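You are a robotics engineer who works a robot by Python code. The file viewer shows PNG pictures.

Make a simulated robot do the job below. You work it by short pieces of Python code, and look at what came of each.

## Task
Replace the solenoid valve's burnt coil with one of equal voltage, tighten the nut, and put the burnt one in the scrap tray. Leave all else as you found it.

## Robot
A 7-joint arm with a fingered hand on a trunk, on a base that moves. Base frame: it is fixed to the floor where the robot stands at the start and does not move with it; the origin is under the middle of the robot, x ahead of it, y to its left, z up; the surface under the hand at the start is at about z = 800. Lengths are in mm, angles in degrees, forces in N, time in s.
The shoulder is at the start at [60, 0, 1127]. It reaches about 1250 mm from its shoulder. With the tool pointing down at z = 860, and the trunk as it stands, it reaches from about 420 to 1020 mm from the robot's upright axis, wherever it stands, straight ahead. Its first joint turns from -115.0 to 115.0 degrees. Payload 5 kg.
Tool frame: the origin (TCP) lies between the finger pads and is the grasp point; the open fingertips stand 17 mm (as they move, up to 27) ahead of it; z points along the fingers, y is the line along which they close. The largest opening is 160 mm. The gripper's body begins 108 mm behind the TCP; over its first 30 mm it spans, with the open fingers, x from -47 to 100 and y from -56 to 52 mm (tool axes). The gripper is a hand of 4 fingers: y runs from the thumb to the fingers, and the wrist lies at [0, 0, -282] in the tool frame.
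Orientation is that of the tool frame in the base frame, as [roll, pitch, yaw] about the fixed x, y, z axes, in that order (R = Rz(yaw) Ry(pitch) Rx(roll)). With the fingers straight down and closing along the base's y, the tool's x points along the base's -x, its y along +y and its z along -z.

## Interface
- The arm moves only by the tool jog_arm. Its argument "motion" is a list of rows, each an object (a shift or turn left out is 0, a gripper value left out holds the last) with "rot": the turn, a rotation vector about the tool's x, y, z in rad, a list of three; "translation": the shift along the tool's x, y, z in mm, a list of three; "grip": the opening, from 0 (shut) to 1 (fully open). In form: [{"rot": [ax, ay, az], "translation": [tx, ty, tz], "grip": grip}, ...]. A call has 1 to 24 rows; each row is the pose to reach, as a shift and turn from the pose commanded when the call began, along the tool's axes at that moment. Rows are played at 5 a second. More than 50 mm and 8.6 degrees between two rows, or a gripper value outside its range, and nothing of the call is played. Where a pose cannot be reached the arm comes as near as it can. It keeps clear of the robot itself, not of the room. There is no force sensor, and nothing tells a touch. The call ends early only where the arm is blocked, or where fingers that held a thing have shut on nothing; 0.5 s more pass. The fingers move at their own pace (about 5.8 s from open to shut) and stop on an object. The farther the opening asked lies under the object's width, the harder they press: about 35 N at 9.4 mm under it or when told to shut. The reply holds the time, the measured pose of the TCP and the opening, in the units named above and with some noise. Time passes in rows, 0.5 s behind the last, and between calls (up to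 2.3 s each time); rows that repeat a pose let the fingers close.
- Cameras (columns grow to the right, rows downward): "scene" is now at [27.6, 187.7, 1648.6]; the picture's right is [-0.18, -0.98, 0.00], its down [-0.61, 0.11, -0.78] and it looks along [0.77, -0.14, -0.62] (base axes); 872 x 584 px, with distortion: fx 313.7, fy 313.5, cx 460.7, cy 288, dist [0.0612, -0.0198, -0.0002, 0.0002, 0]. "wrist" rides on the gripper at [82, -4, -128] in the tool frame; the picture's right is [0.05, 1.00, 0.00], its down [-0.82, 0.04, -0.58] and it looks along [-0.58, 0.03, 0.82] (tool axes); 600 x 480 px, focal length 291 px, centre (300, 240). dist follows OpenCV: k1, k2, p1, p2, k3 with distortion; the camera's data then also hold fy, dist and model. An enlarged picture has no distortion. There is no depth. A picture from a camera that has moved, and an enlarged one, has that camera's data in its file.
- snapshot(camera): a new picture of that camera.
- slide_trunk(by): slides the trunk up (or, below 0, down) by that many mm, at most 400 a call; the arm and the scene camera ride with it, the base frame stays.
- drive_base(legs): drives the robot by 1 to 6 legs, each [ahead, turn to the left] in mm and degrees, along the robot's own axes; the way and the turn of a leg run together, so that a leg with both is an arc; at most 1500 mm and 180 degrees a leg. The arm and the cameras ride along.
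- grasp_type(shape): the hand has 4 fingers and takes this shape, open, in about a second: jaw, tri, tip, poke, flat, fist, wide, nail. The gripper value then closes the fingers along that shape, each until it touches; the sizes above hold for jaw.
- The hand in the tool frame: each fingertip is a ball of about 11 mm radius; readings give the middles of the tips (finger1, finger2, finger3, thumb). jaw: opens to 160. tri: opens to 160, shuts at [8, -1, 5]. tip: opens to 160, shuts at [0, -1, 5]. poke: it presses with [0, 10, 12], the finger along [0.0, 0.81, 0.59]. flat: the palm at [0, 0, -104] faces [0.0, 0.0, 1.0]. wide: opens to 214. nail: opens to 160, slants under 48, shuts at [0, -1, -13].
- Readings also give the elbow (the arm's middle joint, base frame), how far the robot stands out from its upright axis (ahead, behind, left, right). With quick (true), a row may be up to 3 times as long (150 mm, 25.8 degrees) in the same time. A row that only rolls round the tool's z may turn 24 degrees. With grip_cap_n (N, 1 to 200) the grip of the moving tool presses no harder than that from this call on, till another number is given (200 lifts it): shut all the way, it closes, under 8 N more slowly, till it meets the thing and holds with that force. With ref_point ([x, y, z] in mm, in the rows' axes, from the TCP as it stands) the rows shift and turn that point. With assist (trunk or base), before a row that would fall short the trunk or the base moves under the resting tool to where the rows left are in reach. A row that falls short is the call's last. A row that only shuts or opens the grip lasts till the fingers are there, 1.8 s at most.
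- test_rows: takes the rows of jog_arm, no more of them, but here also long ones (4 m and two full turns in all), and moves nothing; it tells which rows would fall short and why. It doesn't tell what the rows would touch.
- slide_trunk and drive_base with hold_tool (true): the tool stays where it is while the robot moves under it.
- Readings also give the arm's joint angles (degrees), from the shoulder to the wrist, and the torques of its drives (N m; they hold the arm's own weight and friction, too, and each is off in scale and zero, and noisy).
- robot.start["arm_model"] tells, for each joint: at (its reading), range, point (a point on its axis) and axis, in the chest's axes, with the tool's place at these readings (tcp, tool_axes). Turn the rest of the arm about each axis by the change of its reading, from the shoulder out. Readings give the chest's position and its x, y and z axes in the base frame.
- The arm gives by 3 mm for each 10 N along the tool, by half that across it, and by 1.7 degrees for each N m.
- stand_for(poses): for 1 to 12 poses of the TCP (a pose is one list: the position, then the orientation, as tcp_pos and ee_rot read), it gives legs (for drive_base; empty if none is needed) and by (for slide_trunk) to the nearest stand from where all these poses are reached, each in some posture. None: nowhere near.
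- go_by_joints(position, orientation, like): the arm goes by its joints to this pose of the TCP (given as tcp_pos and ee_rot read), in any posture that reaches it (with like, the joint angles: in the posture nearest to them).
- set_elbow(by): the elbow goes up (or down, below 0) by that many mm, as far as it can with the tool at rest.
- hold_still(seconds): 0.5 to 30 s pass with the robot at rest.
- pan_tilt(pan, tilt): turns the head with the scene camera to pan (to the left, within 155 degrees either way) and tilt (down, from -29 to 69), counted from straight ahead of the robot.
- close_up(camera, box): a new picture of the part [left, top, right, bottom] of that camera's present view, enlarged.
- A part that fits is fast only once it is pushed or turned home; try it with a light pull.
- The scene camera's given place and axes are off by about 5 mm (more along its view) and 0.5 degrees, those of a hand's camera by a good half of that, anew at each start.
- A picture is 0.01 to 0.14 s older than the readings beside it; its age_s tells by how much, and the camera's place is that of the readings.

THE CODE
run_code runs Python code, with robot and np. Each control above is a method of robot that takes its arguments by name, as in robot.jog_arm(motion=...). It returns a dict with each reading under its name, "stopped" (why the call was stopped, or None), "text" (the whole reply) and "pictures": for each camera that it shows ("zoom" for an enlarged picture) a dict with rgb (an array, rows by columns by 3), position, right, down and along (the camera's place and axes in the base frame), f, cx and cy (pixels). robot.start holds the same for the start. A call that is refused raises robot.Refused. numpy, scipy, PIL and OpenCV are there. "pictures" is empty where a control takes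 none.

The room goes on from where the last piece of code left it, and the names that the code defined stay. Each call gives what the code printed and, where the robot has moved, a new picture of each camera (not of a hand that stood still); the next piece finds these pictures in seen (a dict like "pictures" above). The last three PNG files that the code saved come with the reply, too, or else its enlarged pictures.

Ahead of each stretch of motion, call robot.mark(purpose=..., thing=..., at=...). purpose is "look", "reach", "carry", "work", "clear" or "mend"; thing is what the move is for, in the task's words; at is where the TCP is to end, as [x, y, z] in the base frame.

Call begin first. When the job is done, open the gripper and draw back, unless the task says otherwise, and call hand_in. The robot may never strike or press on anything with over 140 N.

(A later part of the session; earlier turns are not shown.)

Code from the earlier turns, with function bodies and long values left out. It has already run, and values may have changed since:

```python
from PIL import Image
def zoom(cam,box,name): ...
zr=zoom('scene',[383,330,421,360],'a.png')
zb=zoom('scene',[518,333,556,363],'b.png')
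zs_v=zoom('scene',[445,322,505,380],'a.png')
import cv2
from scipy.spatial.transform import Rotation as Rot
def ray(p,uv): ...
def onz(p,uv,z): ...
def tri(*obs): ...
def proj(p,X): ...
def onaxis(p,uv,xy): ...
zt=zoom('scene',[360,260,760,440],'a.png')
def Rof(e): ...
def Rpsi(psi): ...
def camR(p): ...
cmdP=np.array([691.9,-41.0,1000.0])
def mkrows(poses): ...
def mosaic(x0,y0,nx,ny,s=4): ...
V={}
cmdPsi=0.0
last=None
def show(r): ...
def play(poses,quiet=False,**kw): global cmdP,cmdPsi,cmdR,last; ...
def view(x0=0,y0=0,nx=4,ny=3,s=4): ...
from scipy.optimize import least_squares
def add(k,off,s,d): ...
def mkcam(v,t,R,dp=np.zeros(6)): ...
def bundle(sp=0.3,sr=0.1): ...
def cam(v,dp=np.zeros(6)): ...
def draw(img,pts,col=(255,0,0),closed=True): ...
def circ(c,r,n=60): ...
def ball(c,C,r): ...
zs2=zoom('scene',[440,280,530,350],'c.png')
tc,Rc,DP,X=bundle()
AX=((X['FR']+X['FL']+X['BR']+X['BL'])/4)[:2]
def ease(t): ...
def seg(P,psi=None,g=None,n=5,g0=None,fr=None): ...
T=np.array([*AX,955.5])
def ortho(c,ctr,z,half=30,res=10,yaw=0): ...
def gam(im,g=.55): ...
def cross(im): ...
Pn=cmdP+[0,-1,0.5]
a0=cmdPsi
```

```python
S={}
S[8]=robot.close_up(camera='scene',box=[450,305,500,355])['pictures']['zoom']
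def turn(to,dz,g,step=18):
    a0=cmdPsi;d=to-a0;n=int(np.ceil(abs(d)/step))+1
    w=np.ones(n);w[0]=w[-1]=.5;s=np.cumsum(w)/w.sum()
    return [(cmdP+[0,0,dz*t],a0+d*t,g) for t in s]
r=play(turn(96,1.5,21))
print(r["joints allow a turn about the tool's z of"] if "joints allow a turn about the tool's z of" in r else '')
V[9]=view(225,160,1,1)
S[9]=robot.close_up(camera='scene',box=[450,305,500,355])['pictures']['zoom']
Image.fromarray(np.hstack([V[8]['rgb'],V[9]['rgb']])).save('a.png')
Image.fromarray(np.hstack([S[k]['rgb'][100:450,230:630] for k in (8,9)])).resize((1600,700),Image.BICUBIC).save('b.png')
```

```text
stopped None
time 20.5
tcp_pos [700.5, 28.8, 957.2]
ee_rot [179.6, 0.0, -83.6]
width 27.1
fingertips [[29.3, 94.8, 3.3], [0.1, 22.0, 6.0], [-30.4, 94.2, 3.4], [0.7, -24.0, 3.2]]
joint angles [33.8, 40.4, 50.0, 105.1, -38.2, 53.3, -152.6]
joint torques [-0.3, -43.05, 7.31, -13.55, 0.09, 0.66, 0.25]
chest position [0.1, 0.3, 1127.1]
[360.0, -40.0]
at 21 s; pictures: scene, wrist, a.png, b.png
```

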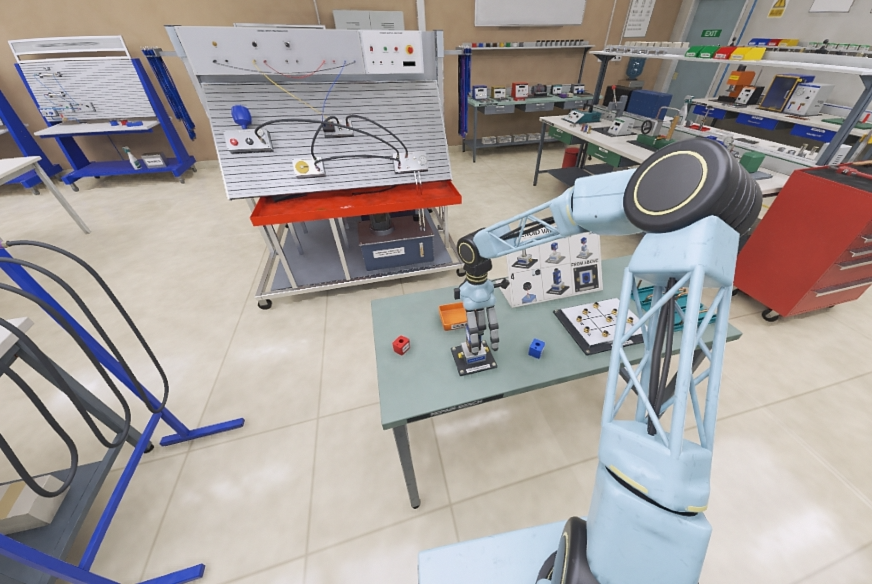

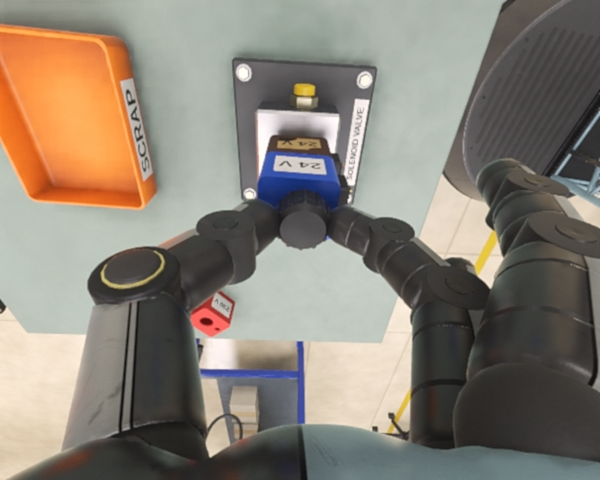

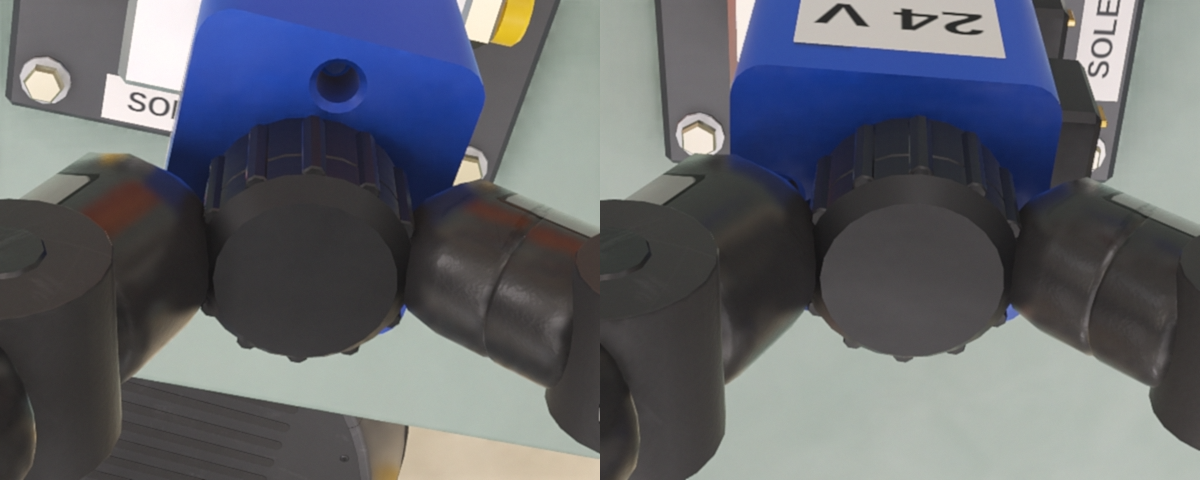

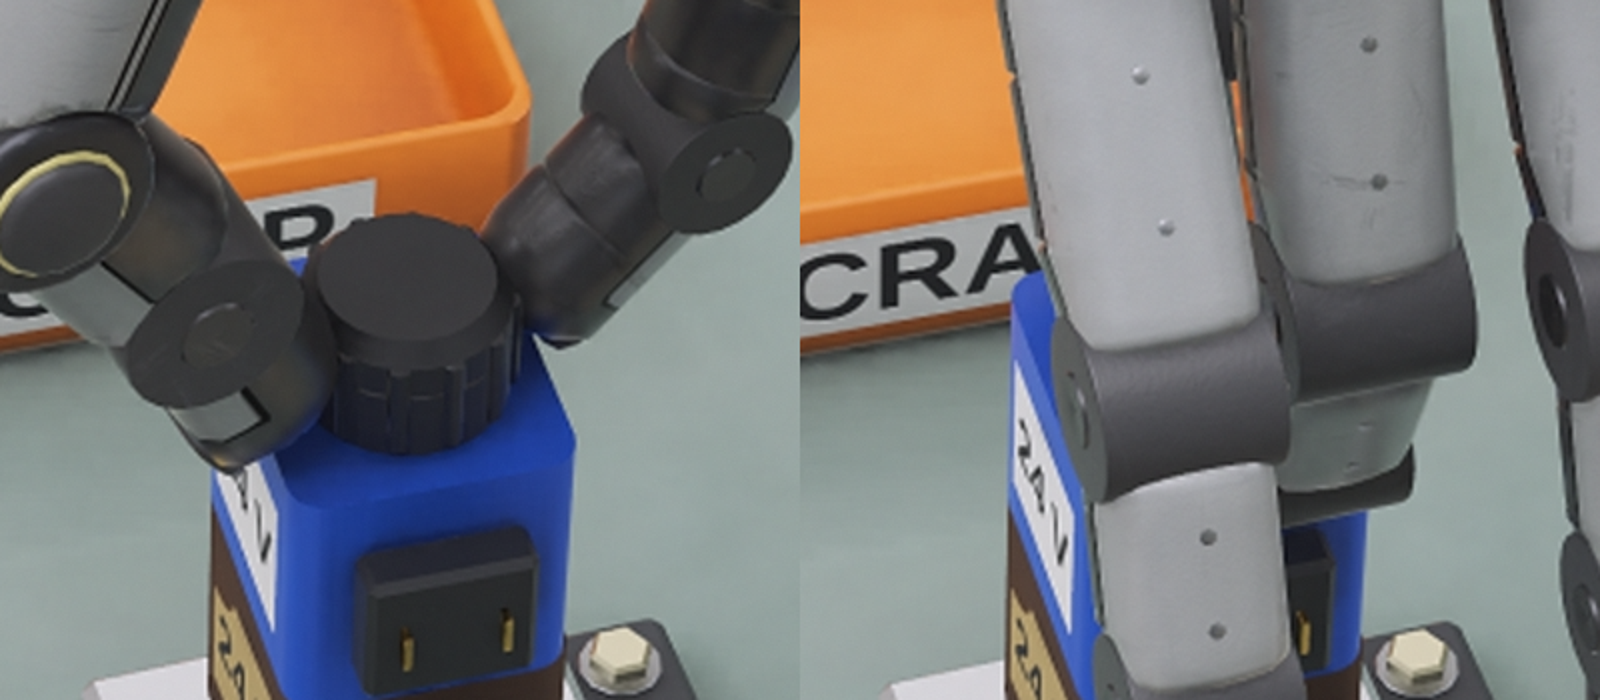

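```python
r=play([(cmdP+[0,0,2],cmdPsi,21),(cmdP+[0,0,4],cmdPsi,21)])
print(cmdP)
V[10]=view(225,160,1,1)
Image.fromarray(np.hstack([V[9]['rgb'],V[10]['rgb']])).save('a.png')
```

```text
stopped None
time 21.2
tcp_pos [701.1, 29.6, 960.2]
ee_rot [179.6, 0.1, -83.9]
width 26.8
fingertips [[29.3, 94.8, 3.3], [0.1, 22.0, 6.0], [-30.4, 94.2, 3.4], [0.2, -25.2, 2.9]]
joint angles [33.9, 40.3, 50.1, 105.1, -38.0, 53.4, -152.6]
joint torques [1.27, -45.76, 8.13, -14.88, -0.21, 1.08, 0.26]
chest position [0.3, 0.5, 1126.9]
[701.05  28.98 962.45]
at 21 s; pictures: scene, wrist, a.png
```

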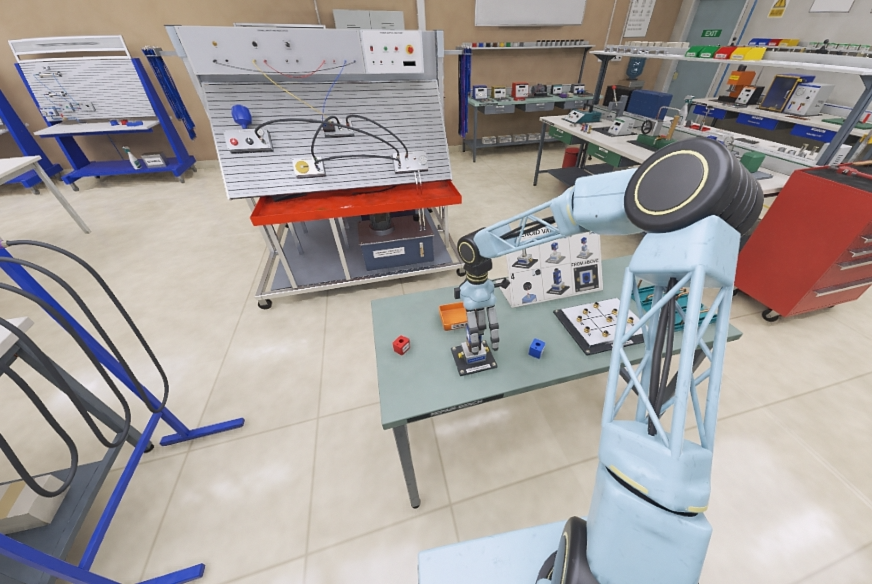

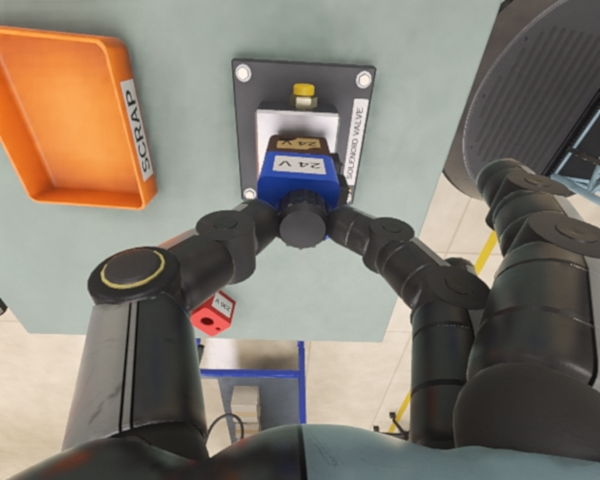

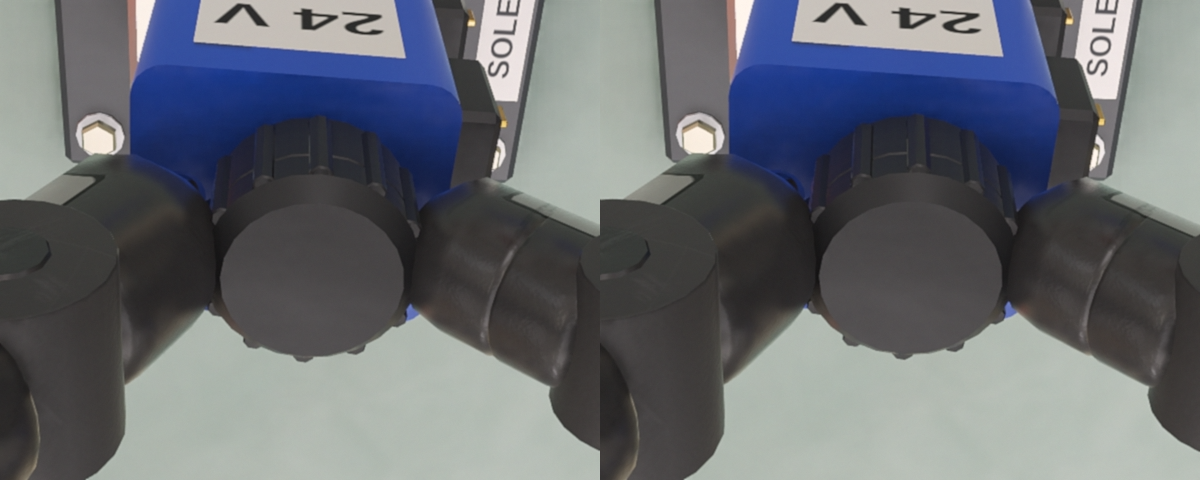

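```python
def pnp(v,pts,sr=0.1,sp=2):
    def f(d):
        c=cam(v,d);return np.concatenate([(proj(c,X[n])[0]-uv)/.7 for n,uv in pts.items()]+[d[:3]/sp,d[3:]/np.radians(sr)])
    s=least_squares(f,np.zeros(6),x_scale='jac');print('pnp',s.x[:3],np.degrees(s.x[3:]),'chi2',round(2*s.cost,1));return cam(v,s.x),s.x
c,d=pnp(V[3],dict(ctb=(530,183),ctf=(737,245),cbb=(537,124),cbf=(722,182),BL=(346,246),pin=(481,334)));print(onaxis(c,(612,447),AX))
c,d=pnp(V[9],dict(ctb=(194,42),ctf=(406,58),BL=(98,139)));print(onaxis(c,(312,282),AX))
c,d=pnp(V[10],dict(ctb=(192,41),ctf=(404,58),BL=(98,138)));print(onaxis(c,(311,280),AX))
```

```text
pnp [-0.1  -0.76 -0.4 ] [0.03 0.08 0.23] chi2 35.7
(array([701.55,  29.43, 956.34]), np.float64(0.11705821780783916))
pnp [ 1.46 -1.36  3.31] [ 0.09 -0.09  0.37] chi2 96.3
(array([701.72,  29.49, 958.07]), np.float64(0.06673872613399134))
pnp [ 0.64 -2.31  0.68] [ 0.11 -0.09  0.46] chi2 136.5
(array([701.62,  29.47, 957.8 ]), np.float64(0.038133111294318026))
at 21 s; pictures: none, as the robot has not moved
```

```python
NXY=np.array([701.6,29.3])
def rewind(z,to):
    P=np.r_[NXY,z]
    rows=[((cmdP+P)/2,cmdPsi,42),(P,cmdPsi,42)]
    play(rows,quiet=True)
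    rows=turn(to,0,42,step=23)
    rows[-2:]=[(p,a,34) for p,a,g in rows[-2:]]
    rows+=[(P,to,20)]
    return play(rows)
robot.mark(purpose='work',thing='nut',at=[*NXY.tolist(),961])
r=rewind(957.8,-264)
V[11]=view(225,160,1,1)
r=play(turn(96,4,20,step=20))
V[12]=view(225,160,1,1)
Image.fromarray(np.vstack([np.hstack([V[9]['rgb'],V[10]['rgb']]),np.hstack([V[11]['rgb'],V[12]['rgb']])])).save('a.png')
```

```text
stopped None
time 27.4
tcp_pos [701.1, 31.1, 957.8]
ee_rot [-179.9, 0.1, -84.0]
width 27.6
fingertips [[30.1, 106.4, -1.6], [-0.5, 22.9, 4.5], [-30.4, 107.2, -0.6], [-0.3, -24.9, 3.0]]
joint angles [-30.4, 35.2, -36.9, 105.4, 27.7, 48.6, 153.7]
joint torques [-0.72, -42.36, -9.67, -12.33, 0.42, 0.57, 0.21]
chest position [-0.1, 0.5, 1126.8]
stopped None
time 31.6
tcp_pos [702.2, 31.0, 960.4]
ee_rot [179.9, 0.0, -83.5]
width 26.4
fingertips [[30.1, 95.3, 4.6], [0.0, 23.3, 6.6], [-30.0, 95.6, 5.0], [-0.5, -23.8, 3.7]]
joint angles [33.6, 40.1, 49.8, 105.2, -38.1, 53.2, -152.6]
joint torques [-1.75, -44.91, 9.71, -14.74, 0.16, -0.04, 0.22]
chest position [0.1, 0.0, 1127.1]
at 32 s; pictures: scene, wrist, a.png
```

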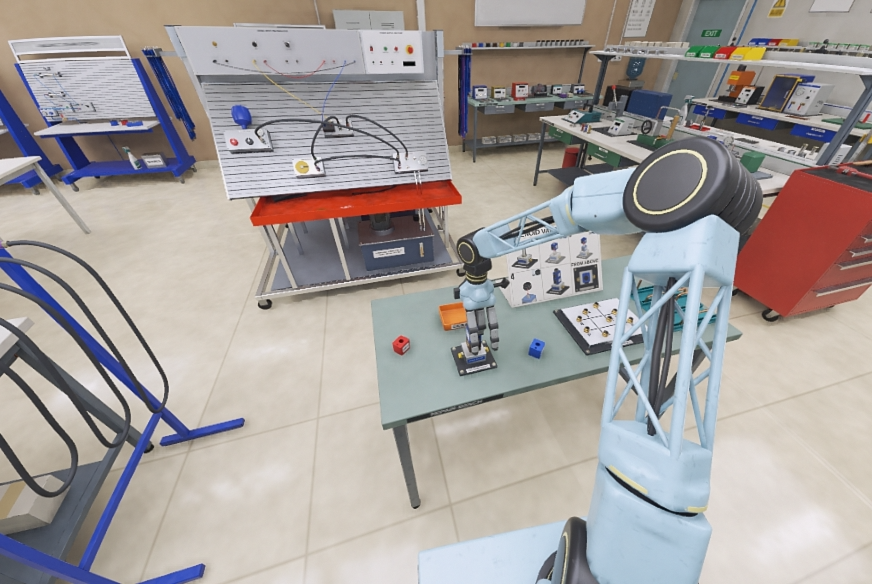

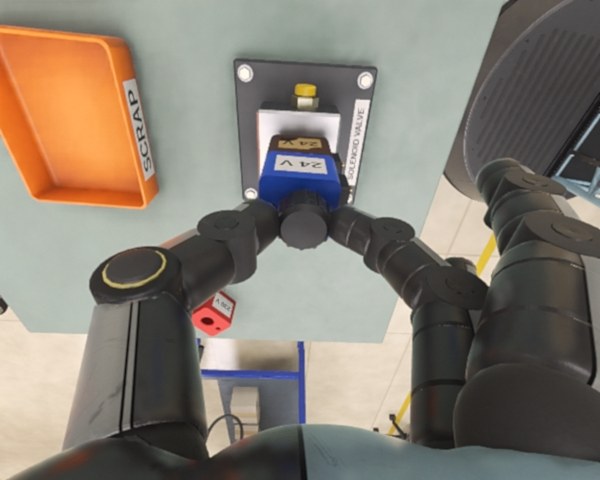

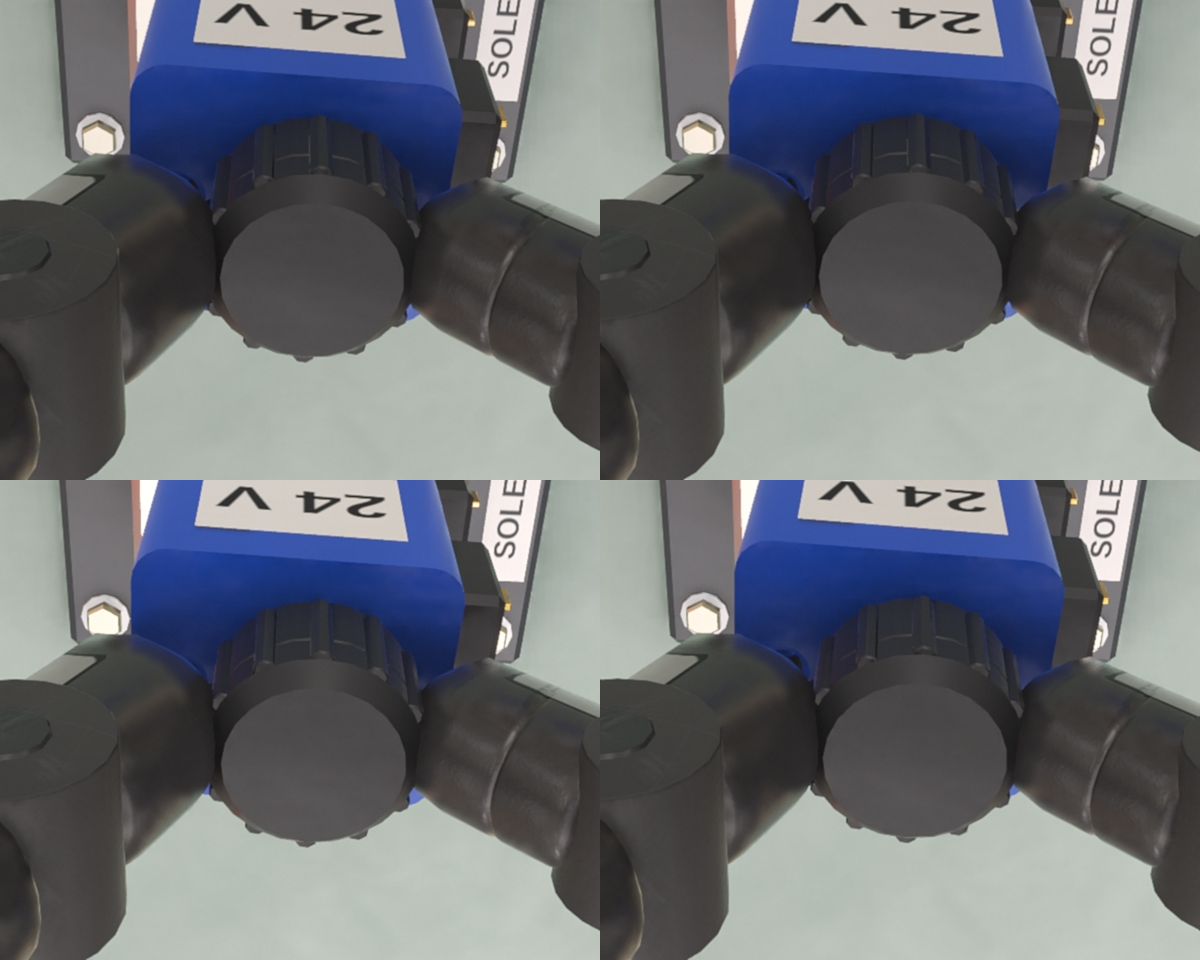

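```python
NXY=np.array([701.6,28.6])
robot.mark(purpose='work',thing='nut',at=[*NXY.tolist(),963])
r=rewind(959.0,-264)
V[13]=view(225,160,1,1)
r=play(turn(96,5,20,step=20))
V[14]=view(225,160,1,1)
Image.fromarray(np.vstack([np.hstack([V[11]['rgb'],V[12]['rgb']]),np.hstack([V[13]['rgb'],V[14]['rgb']])])).save('a.png')
```

```text
stopped None
time 37.7
tcp_pos [702.4, 29.1, 957.0]
ee_rot [-179.8, 0.2, -84.0]
width 30.4
fingertips [[29.6, 106.9, -0.9], [0.2, 22.7, 5.1], [-30.5, 104.8, 0.5], [0.4, -23.3, 1.6]]
joint angles [-30.1, 35.1, -36.6, 105.4, 27.5, 48.5, 153.8]
joint torques [-1.53, -42.58, -9.46, -15.34, 0.56, 0.1, 0.29]
chest position [-0.2, 0.4, 1127.1]
stopped None
time 42.0
tcp_pos [701.3, 29.4, 962.1]
ee_rot [179.6, -0.1, -83.5]
width 28.8
fingertips [[30.0, 93.7, 4.1], [0.3, 22.9, 6.2], [-30.2, 97.2, 3.4], [0.7, -24.8, 3.0]]
joint angles [33.5, 39.7, 49.4, 105.0, -37.3, 53.3, -153.4]
joint torques [0.58, -46.34, 9.09, -15.76, -0.25, 0.2, 0.16]
chest position [0.4, 0.5, 1126.4]
at 42 s; pictures: scene, wrist, a.png
```

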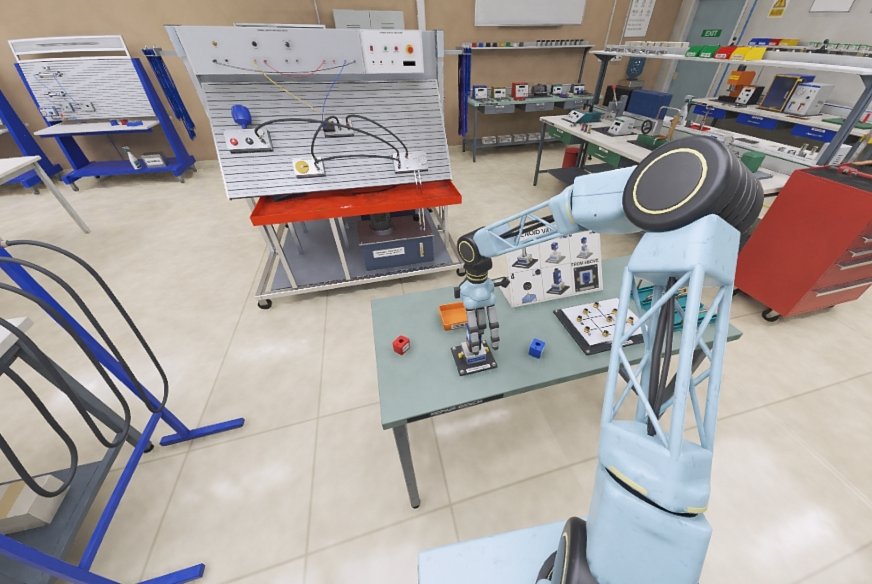

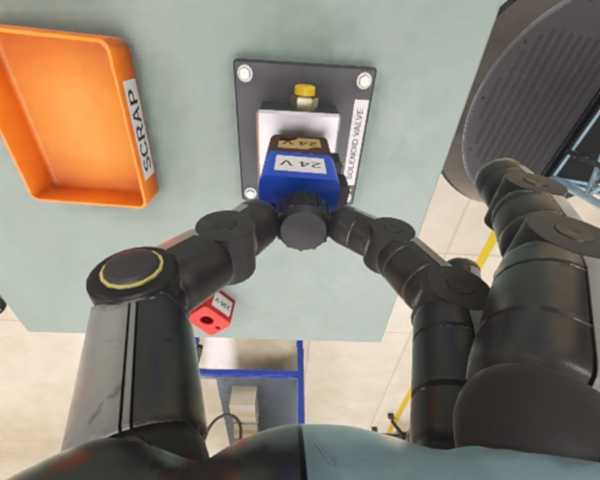

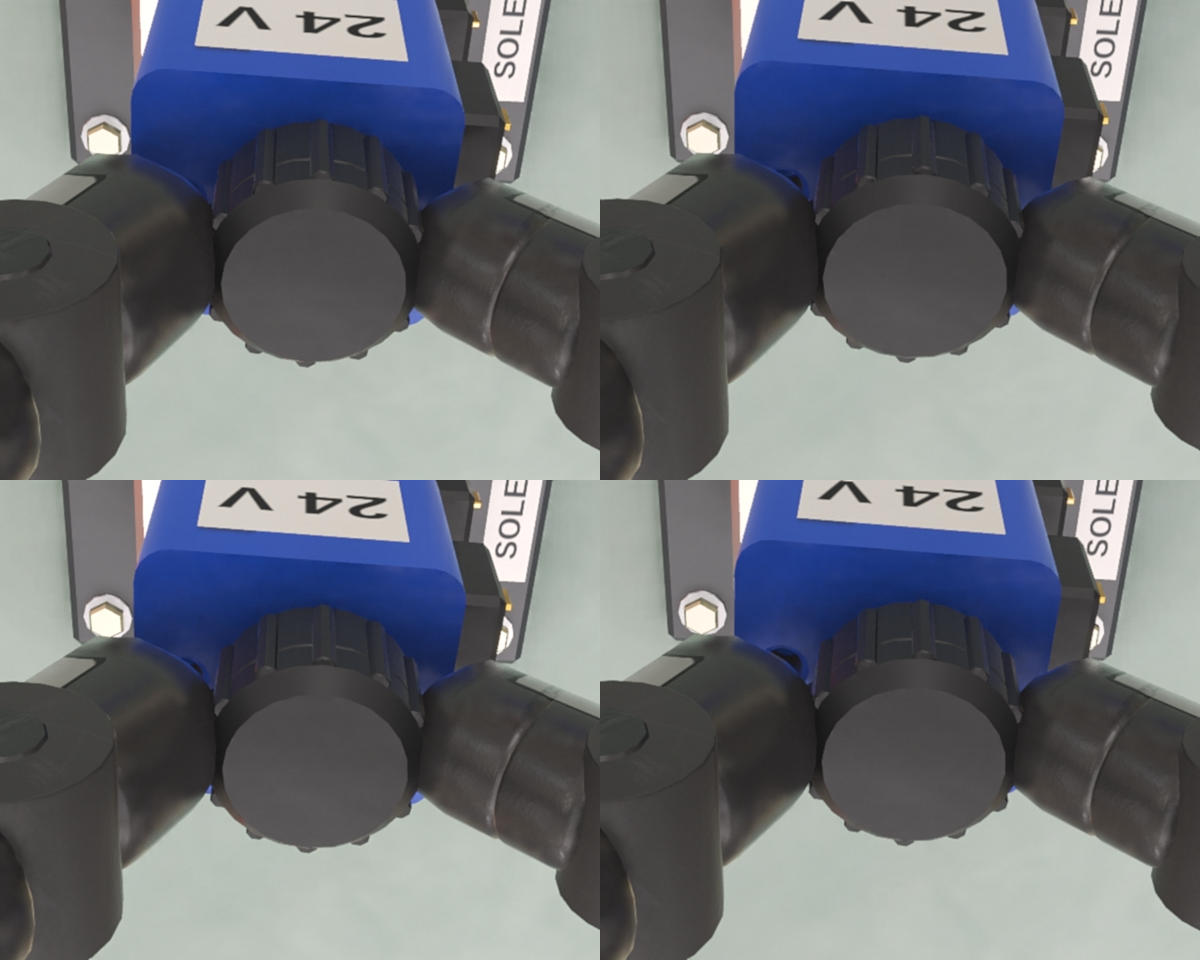

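```python
from scipy.ndimage import map_coordinates,gaussian_filter
def smooth(v):
    if 'sm' not in v: v['sm']=[gaussian_filter(np.sqrt(v['rgb'][...,i].astype(np.float32)*255),.9) for i in range(3)]
    return v['sm']
def find_edges(v,uv,nrm,L,thr):
    s=np.arange(-L,L+.01,.25);tan=nrm[:,::-1]*[1,-1];G=0
    for ch in smooth(v):
        pr=0
        for o in (-1.5,0,1.5):
            q=uv[:,None]+s[None,:,None]*nrm[:,None]+o*tan[:,None]-.5
            pr=pr+map_coordinates(ch,[q[...,1],q[...,0]],order=1,mode='nearest')/3
        from scipy.ndimage import gaussian_filter1d
        G=G+(gaussian_filter1d(pr,2,axis=1,order=1,mode='nearest')*4)**2
    G=np.sqrt(G);k=np.argmax(G*np.exp(-.5*(s/(1.2*L))**2),1);g=G[np.arange(len(k)),k]
    H,W=v['rgb'].shape[:2]
    ok=(g>thr)&(k>1)&(k<len(s)-2)&(uv[:,0]>L)&(uv[:,0]<W-L)&(uv[:,1]>L)&(uv[:,1]<H-L)
    return uv+s[k][:,None]*nrm,ok
def efit(model,x0,sig,Ls=(8,5,3,2),thr=1.2):
    """model(x)-> list of (view, [2D curves])"""
    x=np.array(x0,float);x0=x.copy();sig=np.array(sig,float)
    for L in Ls:
        tg=[]
        for v,cs in model(x):
            uv=np.vstack(cs);t=np.vstack([np.gradient(c,axis=0) for c in cs]);t/=np.linalg.norm(t,axis=1)[:,None]+1e-9
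            n=t[:,::-1]*[1,-1];q,ok=find_edges(v,uv,n,L,thr)
            if 'mask' in v:
                H,W=v['mask'].shape;ok&=v['mask'][np.clip(uv[:,1].astype(int),0,H-1),np.clip(uv[:,0].astype(int),0,W-1)]
            tg.append((q,n,ok))
        def res(x): return np.concatenate([((np.vstack(cs)-q)*n).sum(1)[ok] for (v,cs),(q,n,ok) in zip(model(x),tg)])
        def f(y):
            e=res(x0+y*sig);c=max(.5,L/5);e=np.sign(e)*c*np.sqrt(np.log1p((e/c)**2))
            return np.r_[e,y]
        s=least_squares(f,(x-x0)/sig);x=x0+s.x*sig
    e=res(x);print('edges',len(e),'median',np.median(abs(e)).round(2),'inl',(abs(e)<1).mean().round(2))
    return x
def line(a,b,n=12): return np.linspace(np.array(a,float),np.array(b,float),n)
def rrect(x0,x1,y,r,z):
    o=[]
    for cx,cy,a in ((x1-r,y-r,0),(x0+r,y-r,90),(x0+r,r-y,180),(x1-r,r-y,270)):
        t=np.radians(a+np.linspace(0,90,7));o.append(np.c_[cx+r*np.cos(t),cy+r*np.sin(t),np.full(7,z)])
    out=[]
    for i in range(4): out+=[o[i],line(o[i][-1],o[(i+1)%4][0],22)[1:-1]]
    return np.vstack(out)
def Rz(a): return Rot.from_euler('z',a,degrees=True).as_matrix()
def tf(cs,P,R): return [c@R.T+P for c in cs]
def over(v,cs,box=None,s=1):
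    im=v['rgb'].copy();off=np.zeros(2)
    if box is None:
        a=np.vstack(cs);box=[max(0,int(a[:,0].min())-30),max(0,int(a[:,1].min())-30),int(a[:,0].max())+30,int(a[:,1].max())+30]
    im=im[box[1]:box[3],box[0]:box[2]];im=gam(cv2.resize(im,None,fx=s,fy=s,interpolation=cv2.INTER_CUBIC),.75)
    for c in cs: draw(im,(c-box[:2])*s,closed=False)
    return im
def hs(ims):
    H=max(i.shape[0] for i in ims);return np.hstack([np.pad(i,((0,H-i.shape[0]),(0,4),(0,0))) for i in ims])
def quad(p): return [line(p[i],p[(i+1)%4],14)[1:-1] for i in range(4)]
# params: ax,ay,yaw,ztop,x0,x1,w,r,pinx,pinr,lx0,lx1,lz0,lz1,ly,nutz,nutr,washz,washr,cx,cy,cyaw
def valve(p,side,nutz=None):
    ax,ay,yaw,zt,x0,x1,w,r,px,pr,l0,l1,lz0,lz1,ly,nz,nr,wz,wr,cx,cy,cyaw=p
    coil=[rrect(x0,x1,w,r,0),circ([px,0,0],pr,30)]
    if side: coil+=quad([(l0,side*ly,lz0),(l1,side*ly,lz0),(l1,side*ly,lz1),(l0,side*ly,lz1)])+[line((x0+r,side*w,-40),(x1-r,side*w,-40))]
    cs=tf(coil,[cx,cy,zt],Rz(cyaw))+[circ([a,b,wz],wr,30) for a in (-50,50) for b in (-55,55)]+[circ([0,0,nz if nutz is None else nutz],nr,80)]
    return tf(cs,[ax,ay,0],Rz(yaw))
p0=[*AX,6.1,936.8,-20,26,19,5,19,3.8,-12,18,-32,-9,19.3,957,11.9,809.8,6.2,0,0,0]
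s0_=[1,1,.5,1,2,2,2,1,1,.5,2,2,2,2,2,1,.5,1,.5,.3,.3,1]
ks=[0,1,2,3];sides={0:-1,1:1,2:-1,3:-1}
def model(x):
    out=[]
    for i,k in enumerate(ks):
        c=cam(V[k],x[22+6*i:28+6*i]);out.append((V[k],[proj(c,q) for q in valve(x[:22],sides[k])]))
    return out
xi=np.r_[p0,DP[0],DP[1],DP[2],np.zeros(6)]
Image.fromarray(hs([over(v,cs) for v,cs in model(xi)[:3]])).save('a.png')
```

```text
at 42 s; pictures: a.png
```

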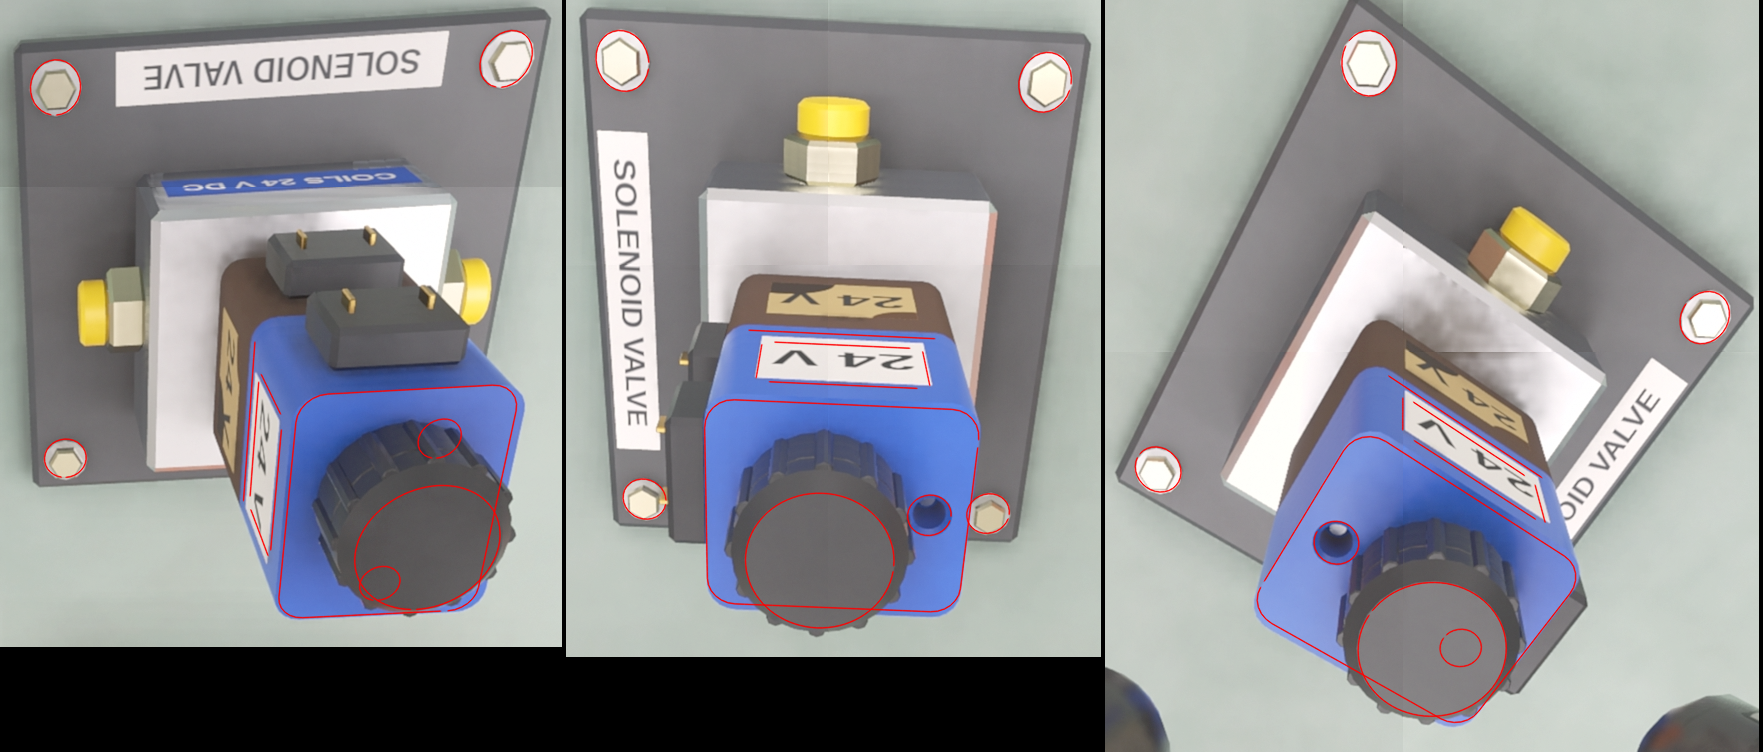

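```python
p0=[*AX,6.1,936.8,-20,26,20,5,19,3.8,-12.5,18.5,-32,-9,20.3,957,11.9,809.8,6.2,0,0,0]
sdp=np.r_[[.3]*3,[np.radians(.1)]*3]
def model(x):
    out=[];t=tc+x[-6:-3];R=Rot.from_rotvec(x[-3:]).as_matrix()@Rc
    for i,k in enumerate(ks):
        c=mkcam(V[k],t,R,x[22+6*i:28+6*i]);out.append((V[k],[proj(c,q) for q in valve(x[:22],sides[k])]))
    return out
xi=np.r_[p0,np.zeros(30)]
xf=efit(model,xi,np.r_[s0_,np.tile(sdp/3,4),1,1,.01,[np.radians(.2)]*3],Ls=(6,4,3,2,2))
print(dict(zip('ax ay yaw zt x0 x1 w r px pr l0 l1 lz0 lz1 ly nz nr wz wr cx cy cyaw'.split(),xf[:22].round(2).tolist())))
print(xf[22:].reshape(-1,6)*[1,1,1,57.3,57.3,57.3])
Image.fromarray(hs([over(v,cs) for v,cs in model(xf)[1:]])).save('a.png')
PV=xf[:22].copy();tc=tc+xf[-6:-3];Rc=Rot.from_rotvec(xf[-3:]).as_matrix()@Rc
def nutfit(v,z0,side=-1,d0=np.zeros(3)):
    m=lambda x:[(v,[proj(cam(v,x[1:]),q) for q in valve(PV,side,x[0])])]
    x=efit(m,np.r_[z0,d0,0,0,0],np.r_[3,2,2,2,[np.radians(.2)]*3],Ls=(10,6,4,2,2))
    print('nut top',x[0].round(2),'true tcp',v['tcp']+x[1:4],'d',x[1:4],np.degrees(x[4:]));return x,over(v,m(x)[0][1],[0,0,v['rgb'].shape[1],v['rgb'].shape[0]])
ims=[nutfit(V[k],z)[1] for k,z in ((4,957),(9,958),(10,958),(11,958),(12,959),(13,959),(14,960))]
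Image.fromarray(hs(ims[-2:])).save('b.png')
```

```text
edges 1403 median 0.24 inl 0.94
{'ax': 701.74, 'ay': 29.63, 'yaw': 5.87, 'zt': 937.54, 'x0': -20.08, 'x1': 26.06, 'w': 20.05, 'r': 5.3, 'px': 19.01, 'pr': 3.92, 'l0': -12.12, 'l1': 18.12, 'lz0': -32.31, 'lz1': -7.79, 'ly': 20.31, 'nz': 957.54, 'nr': 11.98, 'wz': 810.96, 'wr': 6.19, 'cx': 0.0, 'cy': -0.01, 'cyaw': 0.01}
[[ 0.05  0.02  0.08  0.01  0.    0.03]
 [-0.01  0.02  0.17  0.02  0.04  0.03]
 [-0.04  0.2   0.14  0.01 -0.   -0.08]
 [-0.01 -0.23 -0.42  0.01  0.04  0.01]
 [-0.08  0.42  0.   -0.01  0.03  0.25]]
edges 266 median 0.25 inl 0.92
nut top 957.47 true tcp [701.57  29.6  954.84] d [-0.13 -0.2  -0.76] [ 0.03  0.01 -0.38]
edges 250 median 0.47 inl 0.81
nut top 958.3 true tcp [701.77  29.05 958.1 ] d [1.27 0.25 0.9 ] [ 0.01 -0.33  0.42]
edges 247 median 0.45 inl 0.78
nut top 958.2 true tcp [701.61  28.89 958.75] d [ 0.51 -0.71 -1.45] [-0.03 -0.26  0.42]
edges 171 median 0.72 inl 0.69
nut top 957.65 true tcp [701.48  31.82 958.72] d [0.38 0.72 0.92] [-0.99 -0.14 -0.09]
edges 169 median 0.67 inl 0.72
nut top 959.23 true tcp [702.01  32.35 960.59] d [-0.19  1.35  0.19] [-1.2  -0.12 -0.06]
edges 245 median 0.45 inl 0.84
nut top 959.77 true tcp [702.25  28.58 957.77] d [-0.15 -0.52  0.77] [-0.06 -0.23  0.52]
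edges 240 median 0.45 inl 0.78
nut top 961.18 true tcp [702.08  28.54 960.82] d [ 0.78 -0.86 -1.28] [ 0.04 -0.34  0.41]
at 42 s; pictures: a.png, b.png
```

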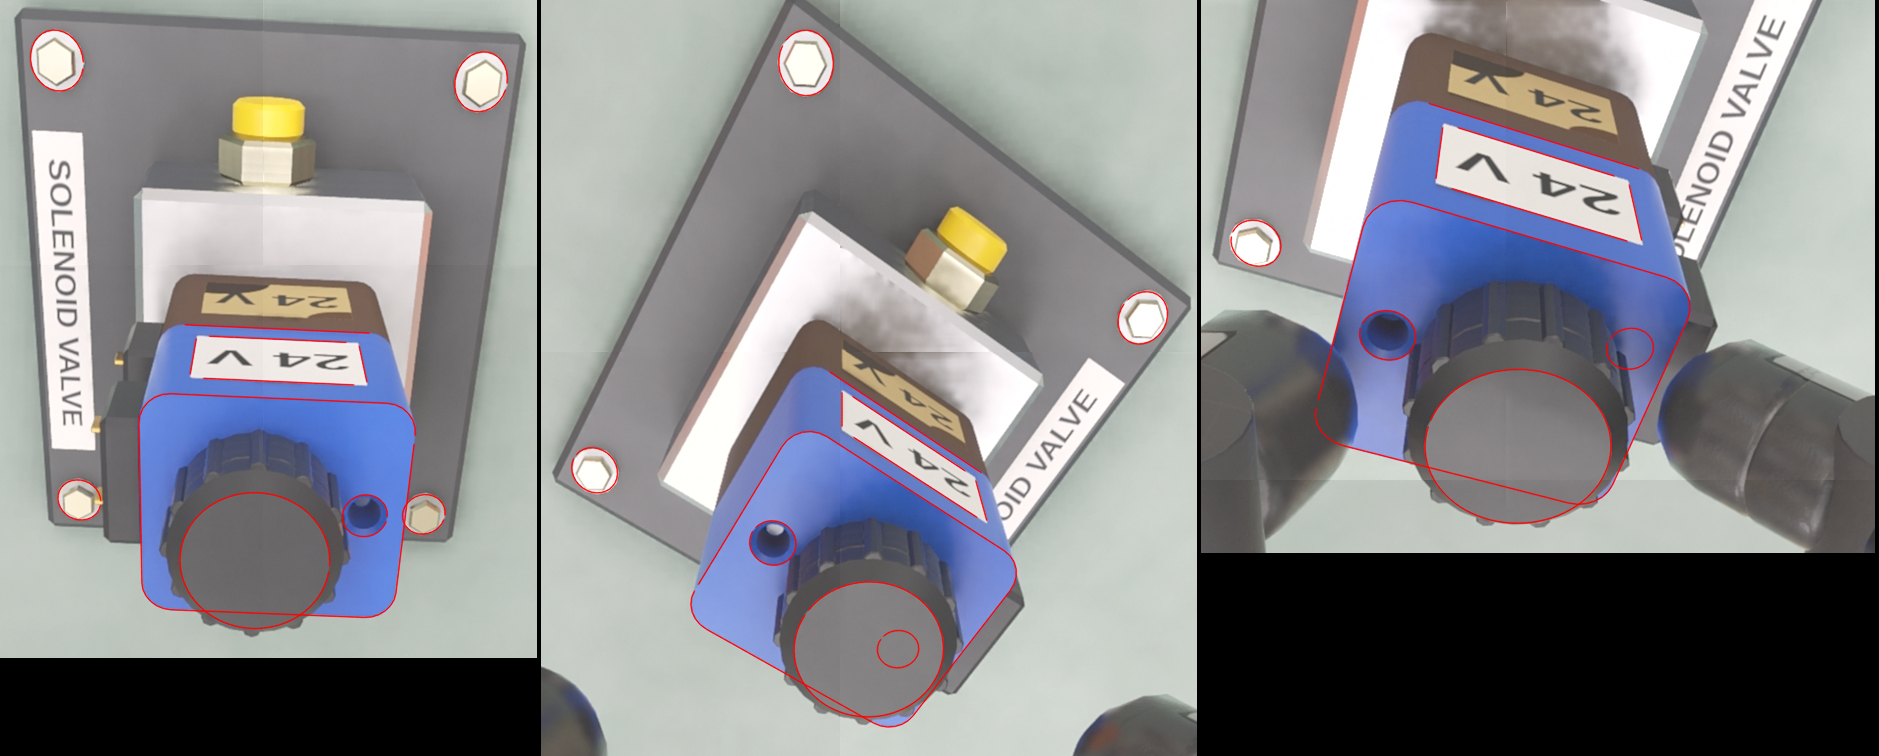

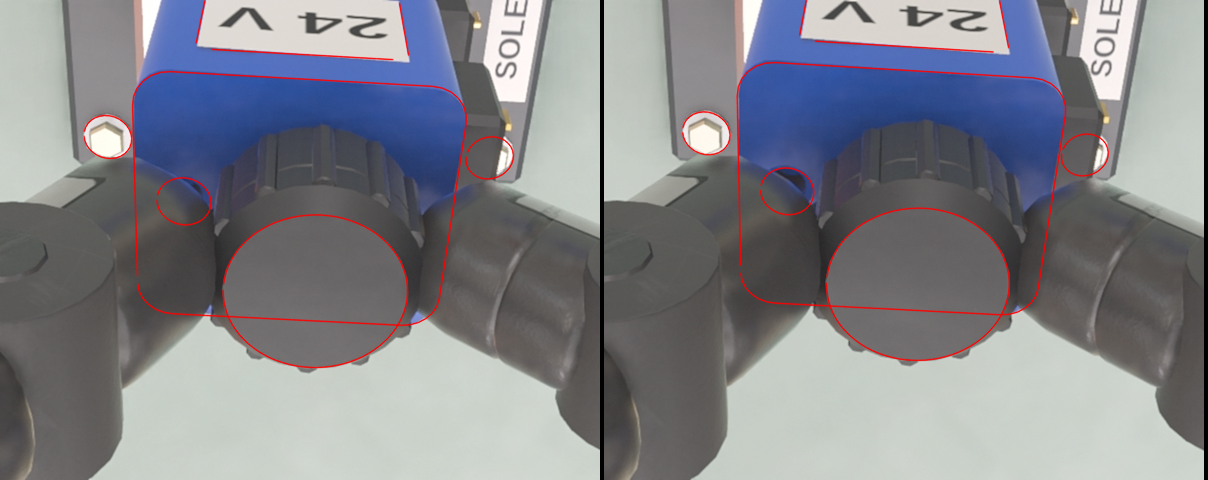

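```python
def nutfit(v,z0,side=-1,d0=np.zeros(3)):
    def m(x):
        p=PV.copy();p[19:22]=x[7:10]
        return [(v,[proj(cam(v,x[1:7]),q) for q in valve(p,side,x[0])])]
    x=efit(m,np.r_[z0,d0,0,0,0,0,0,0],np.r_[3,2,2,2,[np.radians(.2)]*3,.3,.3,1.5],Ls=(16,10,6,4,2,2))
    print('nut top',x[0].round(2),'true tcp',v['tcp']+x[1:4],'d',x[1:4],np.degrees(x[4:7]),'coil',x[7:]);return x,over(v,m(x)[0][1],[0,0,v['rgb'].shape[1],v['rgb'].shape[0]])
V[14]=view(225,40,1,2);i1=nutfit(V[14],961.5)[1]
NXY=np.array([701.5,28.9])
robot.mark(purpose='work',thing='nut',at=[*NXY.tolist(),965])
r=rewind(960.5,-264)
r=play(turn(96,5,20,step=20))
V[15]=view(225,40,1,2);i2=nutfit(V[15],963)[1]
Image.fromarray(hs([i1,i2])).save('a.png')
```

```text
edges 335 median 0.23 inl 0.96
nut top 961.94 true tcp [702.03  28.69 961.35] d [ 0.73 -0.71 -0.75] [ 0.06 -0.17 -0.04] coil [ 0.11  0.42 -1.71]
stopped None
time 48.4
tcp_pos [701.5, 31.0, 959.5]
ee_rot [-179.9, 0.2, -84.0]
width 26.8
fingertips [[29.7, 113.5, -4.8], [0.4, 22.8, 5.8], [-30.8, 109.1, -1.4], [0.2, -24.7, 3.9]]
joint angles [-30.3, 35.0, -36.8, 105.3, 27.4, 48.7, 154.0]
joint torques [-0.29, -40.96, -9.44, -13.85, 0.1, 0.83, 0.3]
chest position [-0.0, 0.5, 1126.8]
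stopped None
time 52.8
tcp_pos [702.4, 29.9, 966.3]
ee_rot [179.9, -0.2, -84.0]
width 24.8
fingertips [[30.0, 94.8, 4.7], [0.4, 22.8, 5.8], [-29.3, 96.3, 4.2], [0.2, -24.7, 3.9]]
joint angles [33.4, 39.2, 49.2, 105.0, -36.8, 53.2, -153.4]
joint torques [-0.44, -39.95, 7.88, -12.0, 0.34, 0.76, 0.29]
chest position [-0.1, 0.3, 1126.5]
edges 286 median 0.04 inl 0.97
nut top 959.62 true tcp [702.41  28.41 966.  ] d [ 0.01 -1.49 -0.3 ] [ 0.19 -0.09 -0.08] coil [ 0.27  0.33 -1.74]
at 53 s; pictures: scene, wrist, a.png
```

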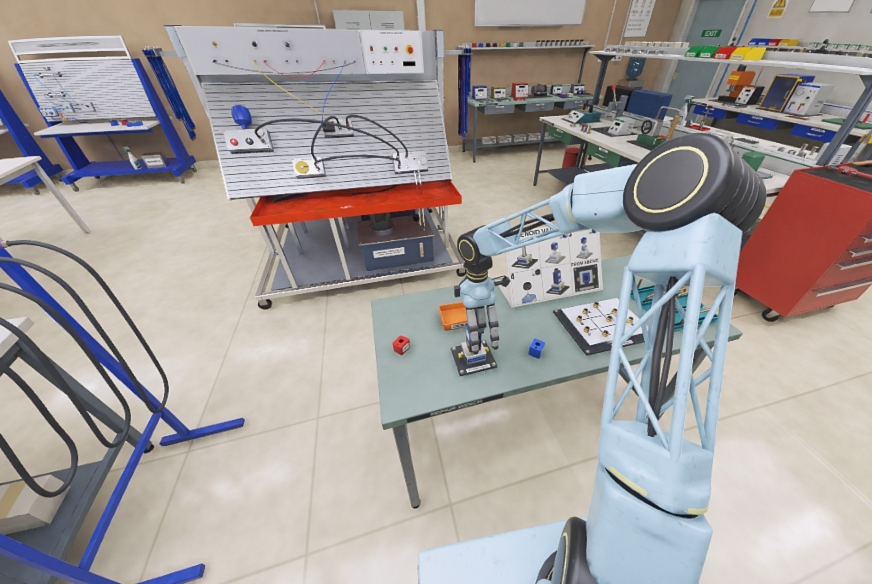

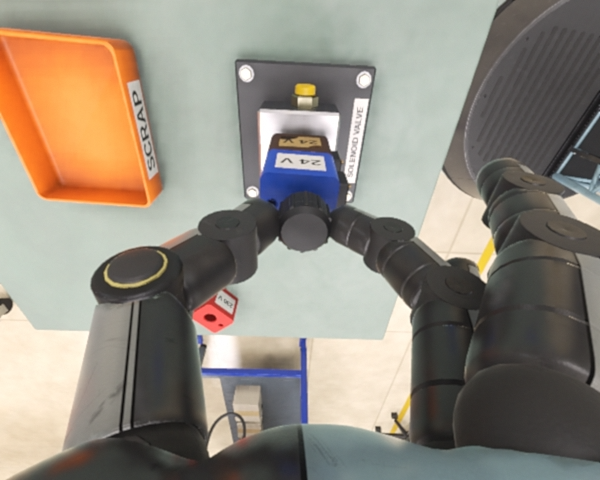

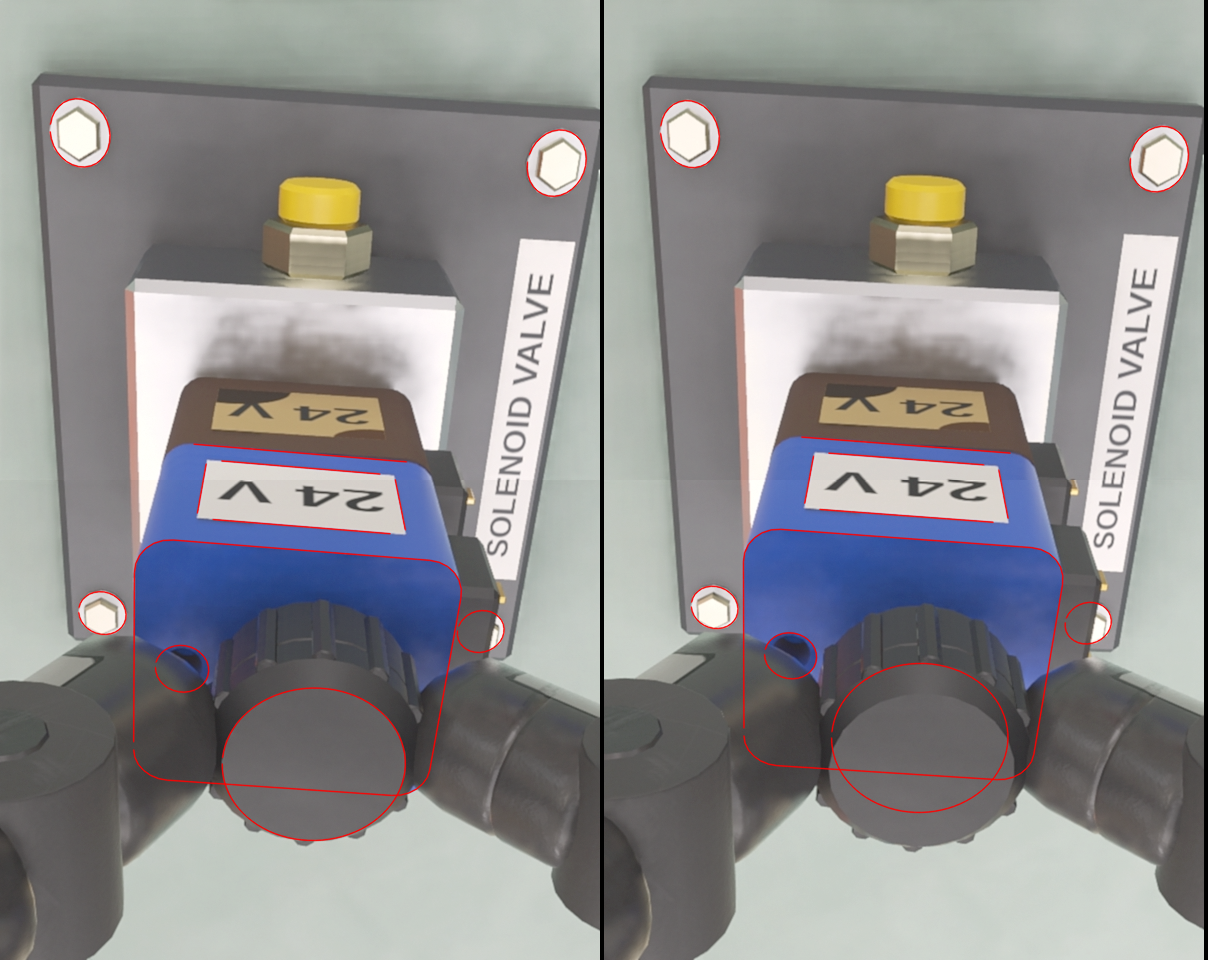

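```python
x,i2=nutfit(V[15],967.5)
AX=PV[:2].copy();YAW=PV[2]
# scene camera correction from known points
kp=[(zs_v,(625,417),X['FR']),(zs_v,(304,494),X['FL']),(zs_v,(224,263),X['BL']),(zs_v,(525,196),X['BR']),(zs2,(350,379),X['nut']),(zb,(450,233),X['sb']),(zb,(420,288),X['sp'])]
def scam(p,d):
    c=dict(p);R=Rot.from_rotvec(d[3:]).as_matrix()
    c.update(position=p['position']+d[:3],right=R@p['right'],down=R@p['down'],along=R@p['along']);return c
s=least_squares(lambda d:np.concatenate([proj(scam(p,d),Q)[0]-uv for p,uv,Q in kp]+[d[:3]/5,d[3:]/.01]),np.zeros(6),x_scale='jac');DS=s.x;print(DS,s.fun)
im=ortho(scam(zt,DS),(750,-20),801,350,1.4)
for xx in range(500,1101,100):
    draw(im,[(0,(1100-xx)*1.4),(980,(1100-xx)*1.4)],(255,255,0));cv2.putText(im,str(xx),(2,int((1100-xx)*1.4)-2),0,.5,(0,0,0))
for yy in range(-300,301,100):
    draw(im,[((330-yy)*1.4,0),((330-yy)*1.4,980)],(255,255,0));cv2.putText(im,str(yy),(int((330-yy)*1.4)+2,970),0,.5,(0,0,0))
Image.fromarray(im).save('a.png')
print('red',onz(scam(zr,DS),(424,229),841))
c0=cam(V[0]);c1=cam(V[1])
print('tray rim',tri((c0,(1100+124,250+802)),(c1,(1702,836))),tri((c0,(1100+541,250+798)),(c1,(1900,284))),tri((c0,(1100+491,250+1012)),(c1,(2354,322))),tri((c0,(1100+127,250+1017)),(c1,(2058,856))))
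```

```text
edges 337 median 0.23 inl 0.97
nut top 967.72 true tcp [702.52  28.57 965.99] d [ 0.12 -1.33 -0.31] [ 0.13 -0.05 -0.07] coil [ 0.38  0.45 -1.76]
[-2.5   4.45 10.83 -0.    0.    0.  ] [ 1.09  1.17 -0.01 -0.97 -0.92 -0.2   0.14  0.57 -0.6  -0.2   0.37  0.28
 -0.27 -0.57 -0.5   0.89  2.17 -0.15  0.03  0.41]
red [784.63 266.89 841.  ]
tray rim (array([855.7 , -28.  , 832.58]), [1.1, 1.1]) (array([845.56, 108.62, 833.61]), [0.25, 0.25]) (array([947.08, 116.08, 835.96]), [0.82, 0.82]) (array([962.45, -20.42, 831.46]), [0.0, 0.0])
at 53 s; pictures: a.png
```

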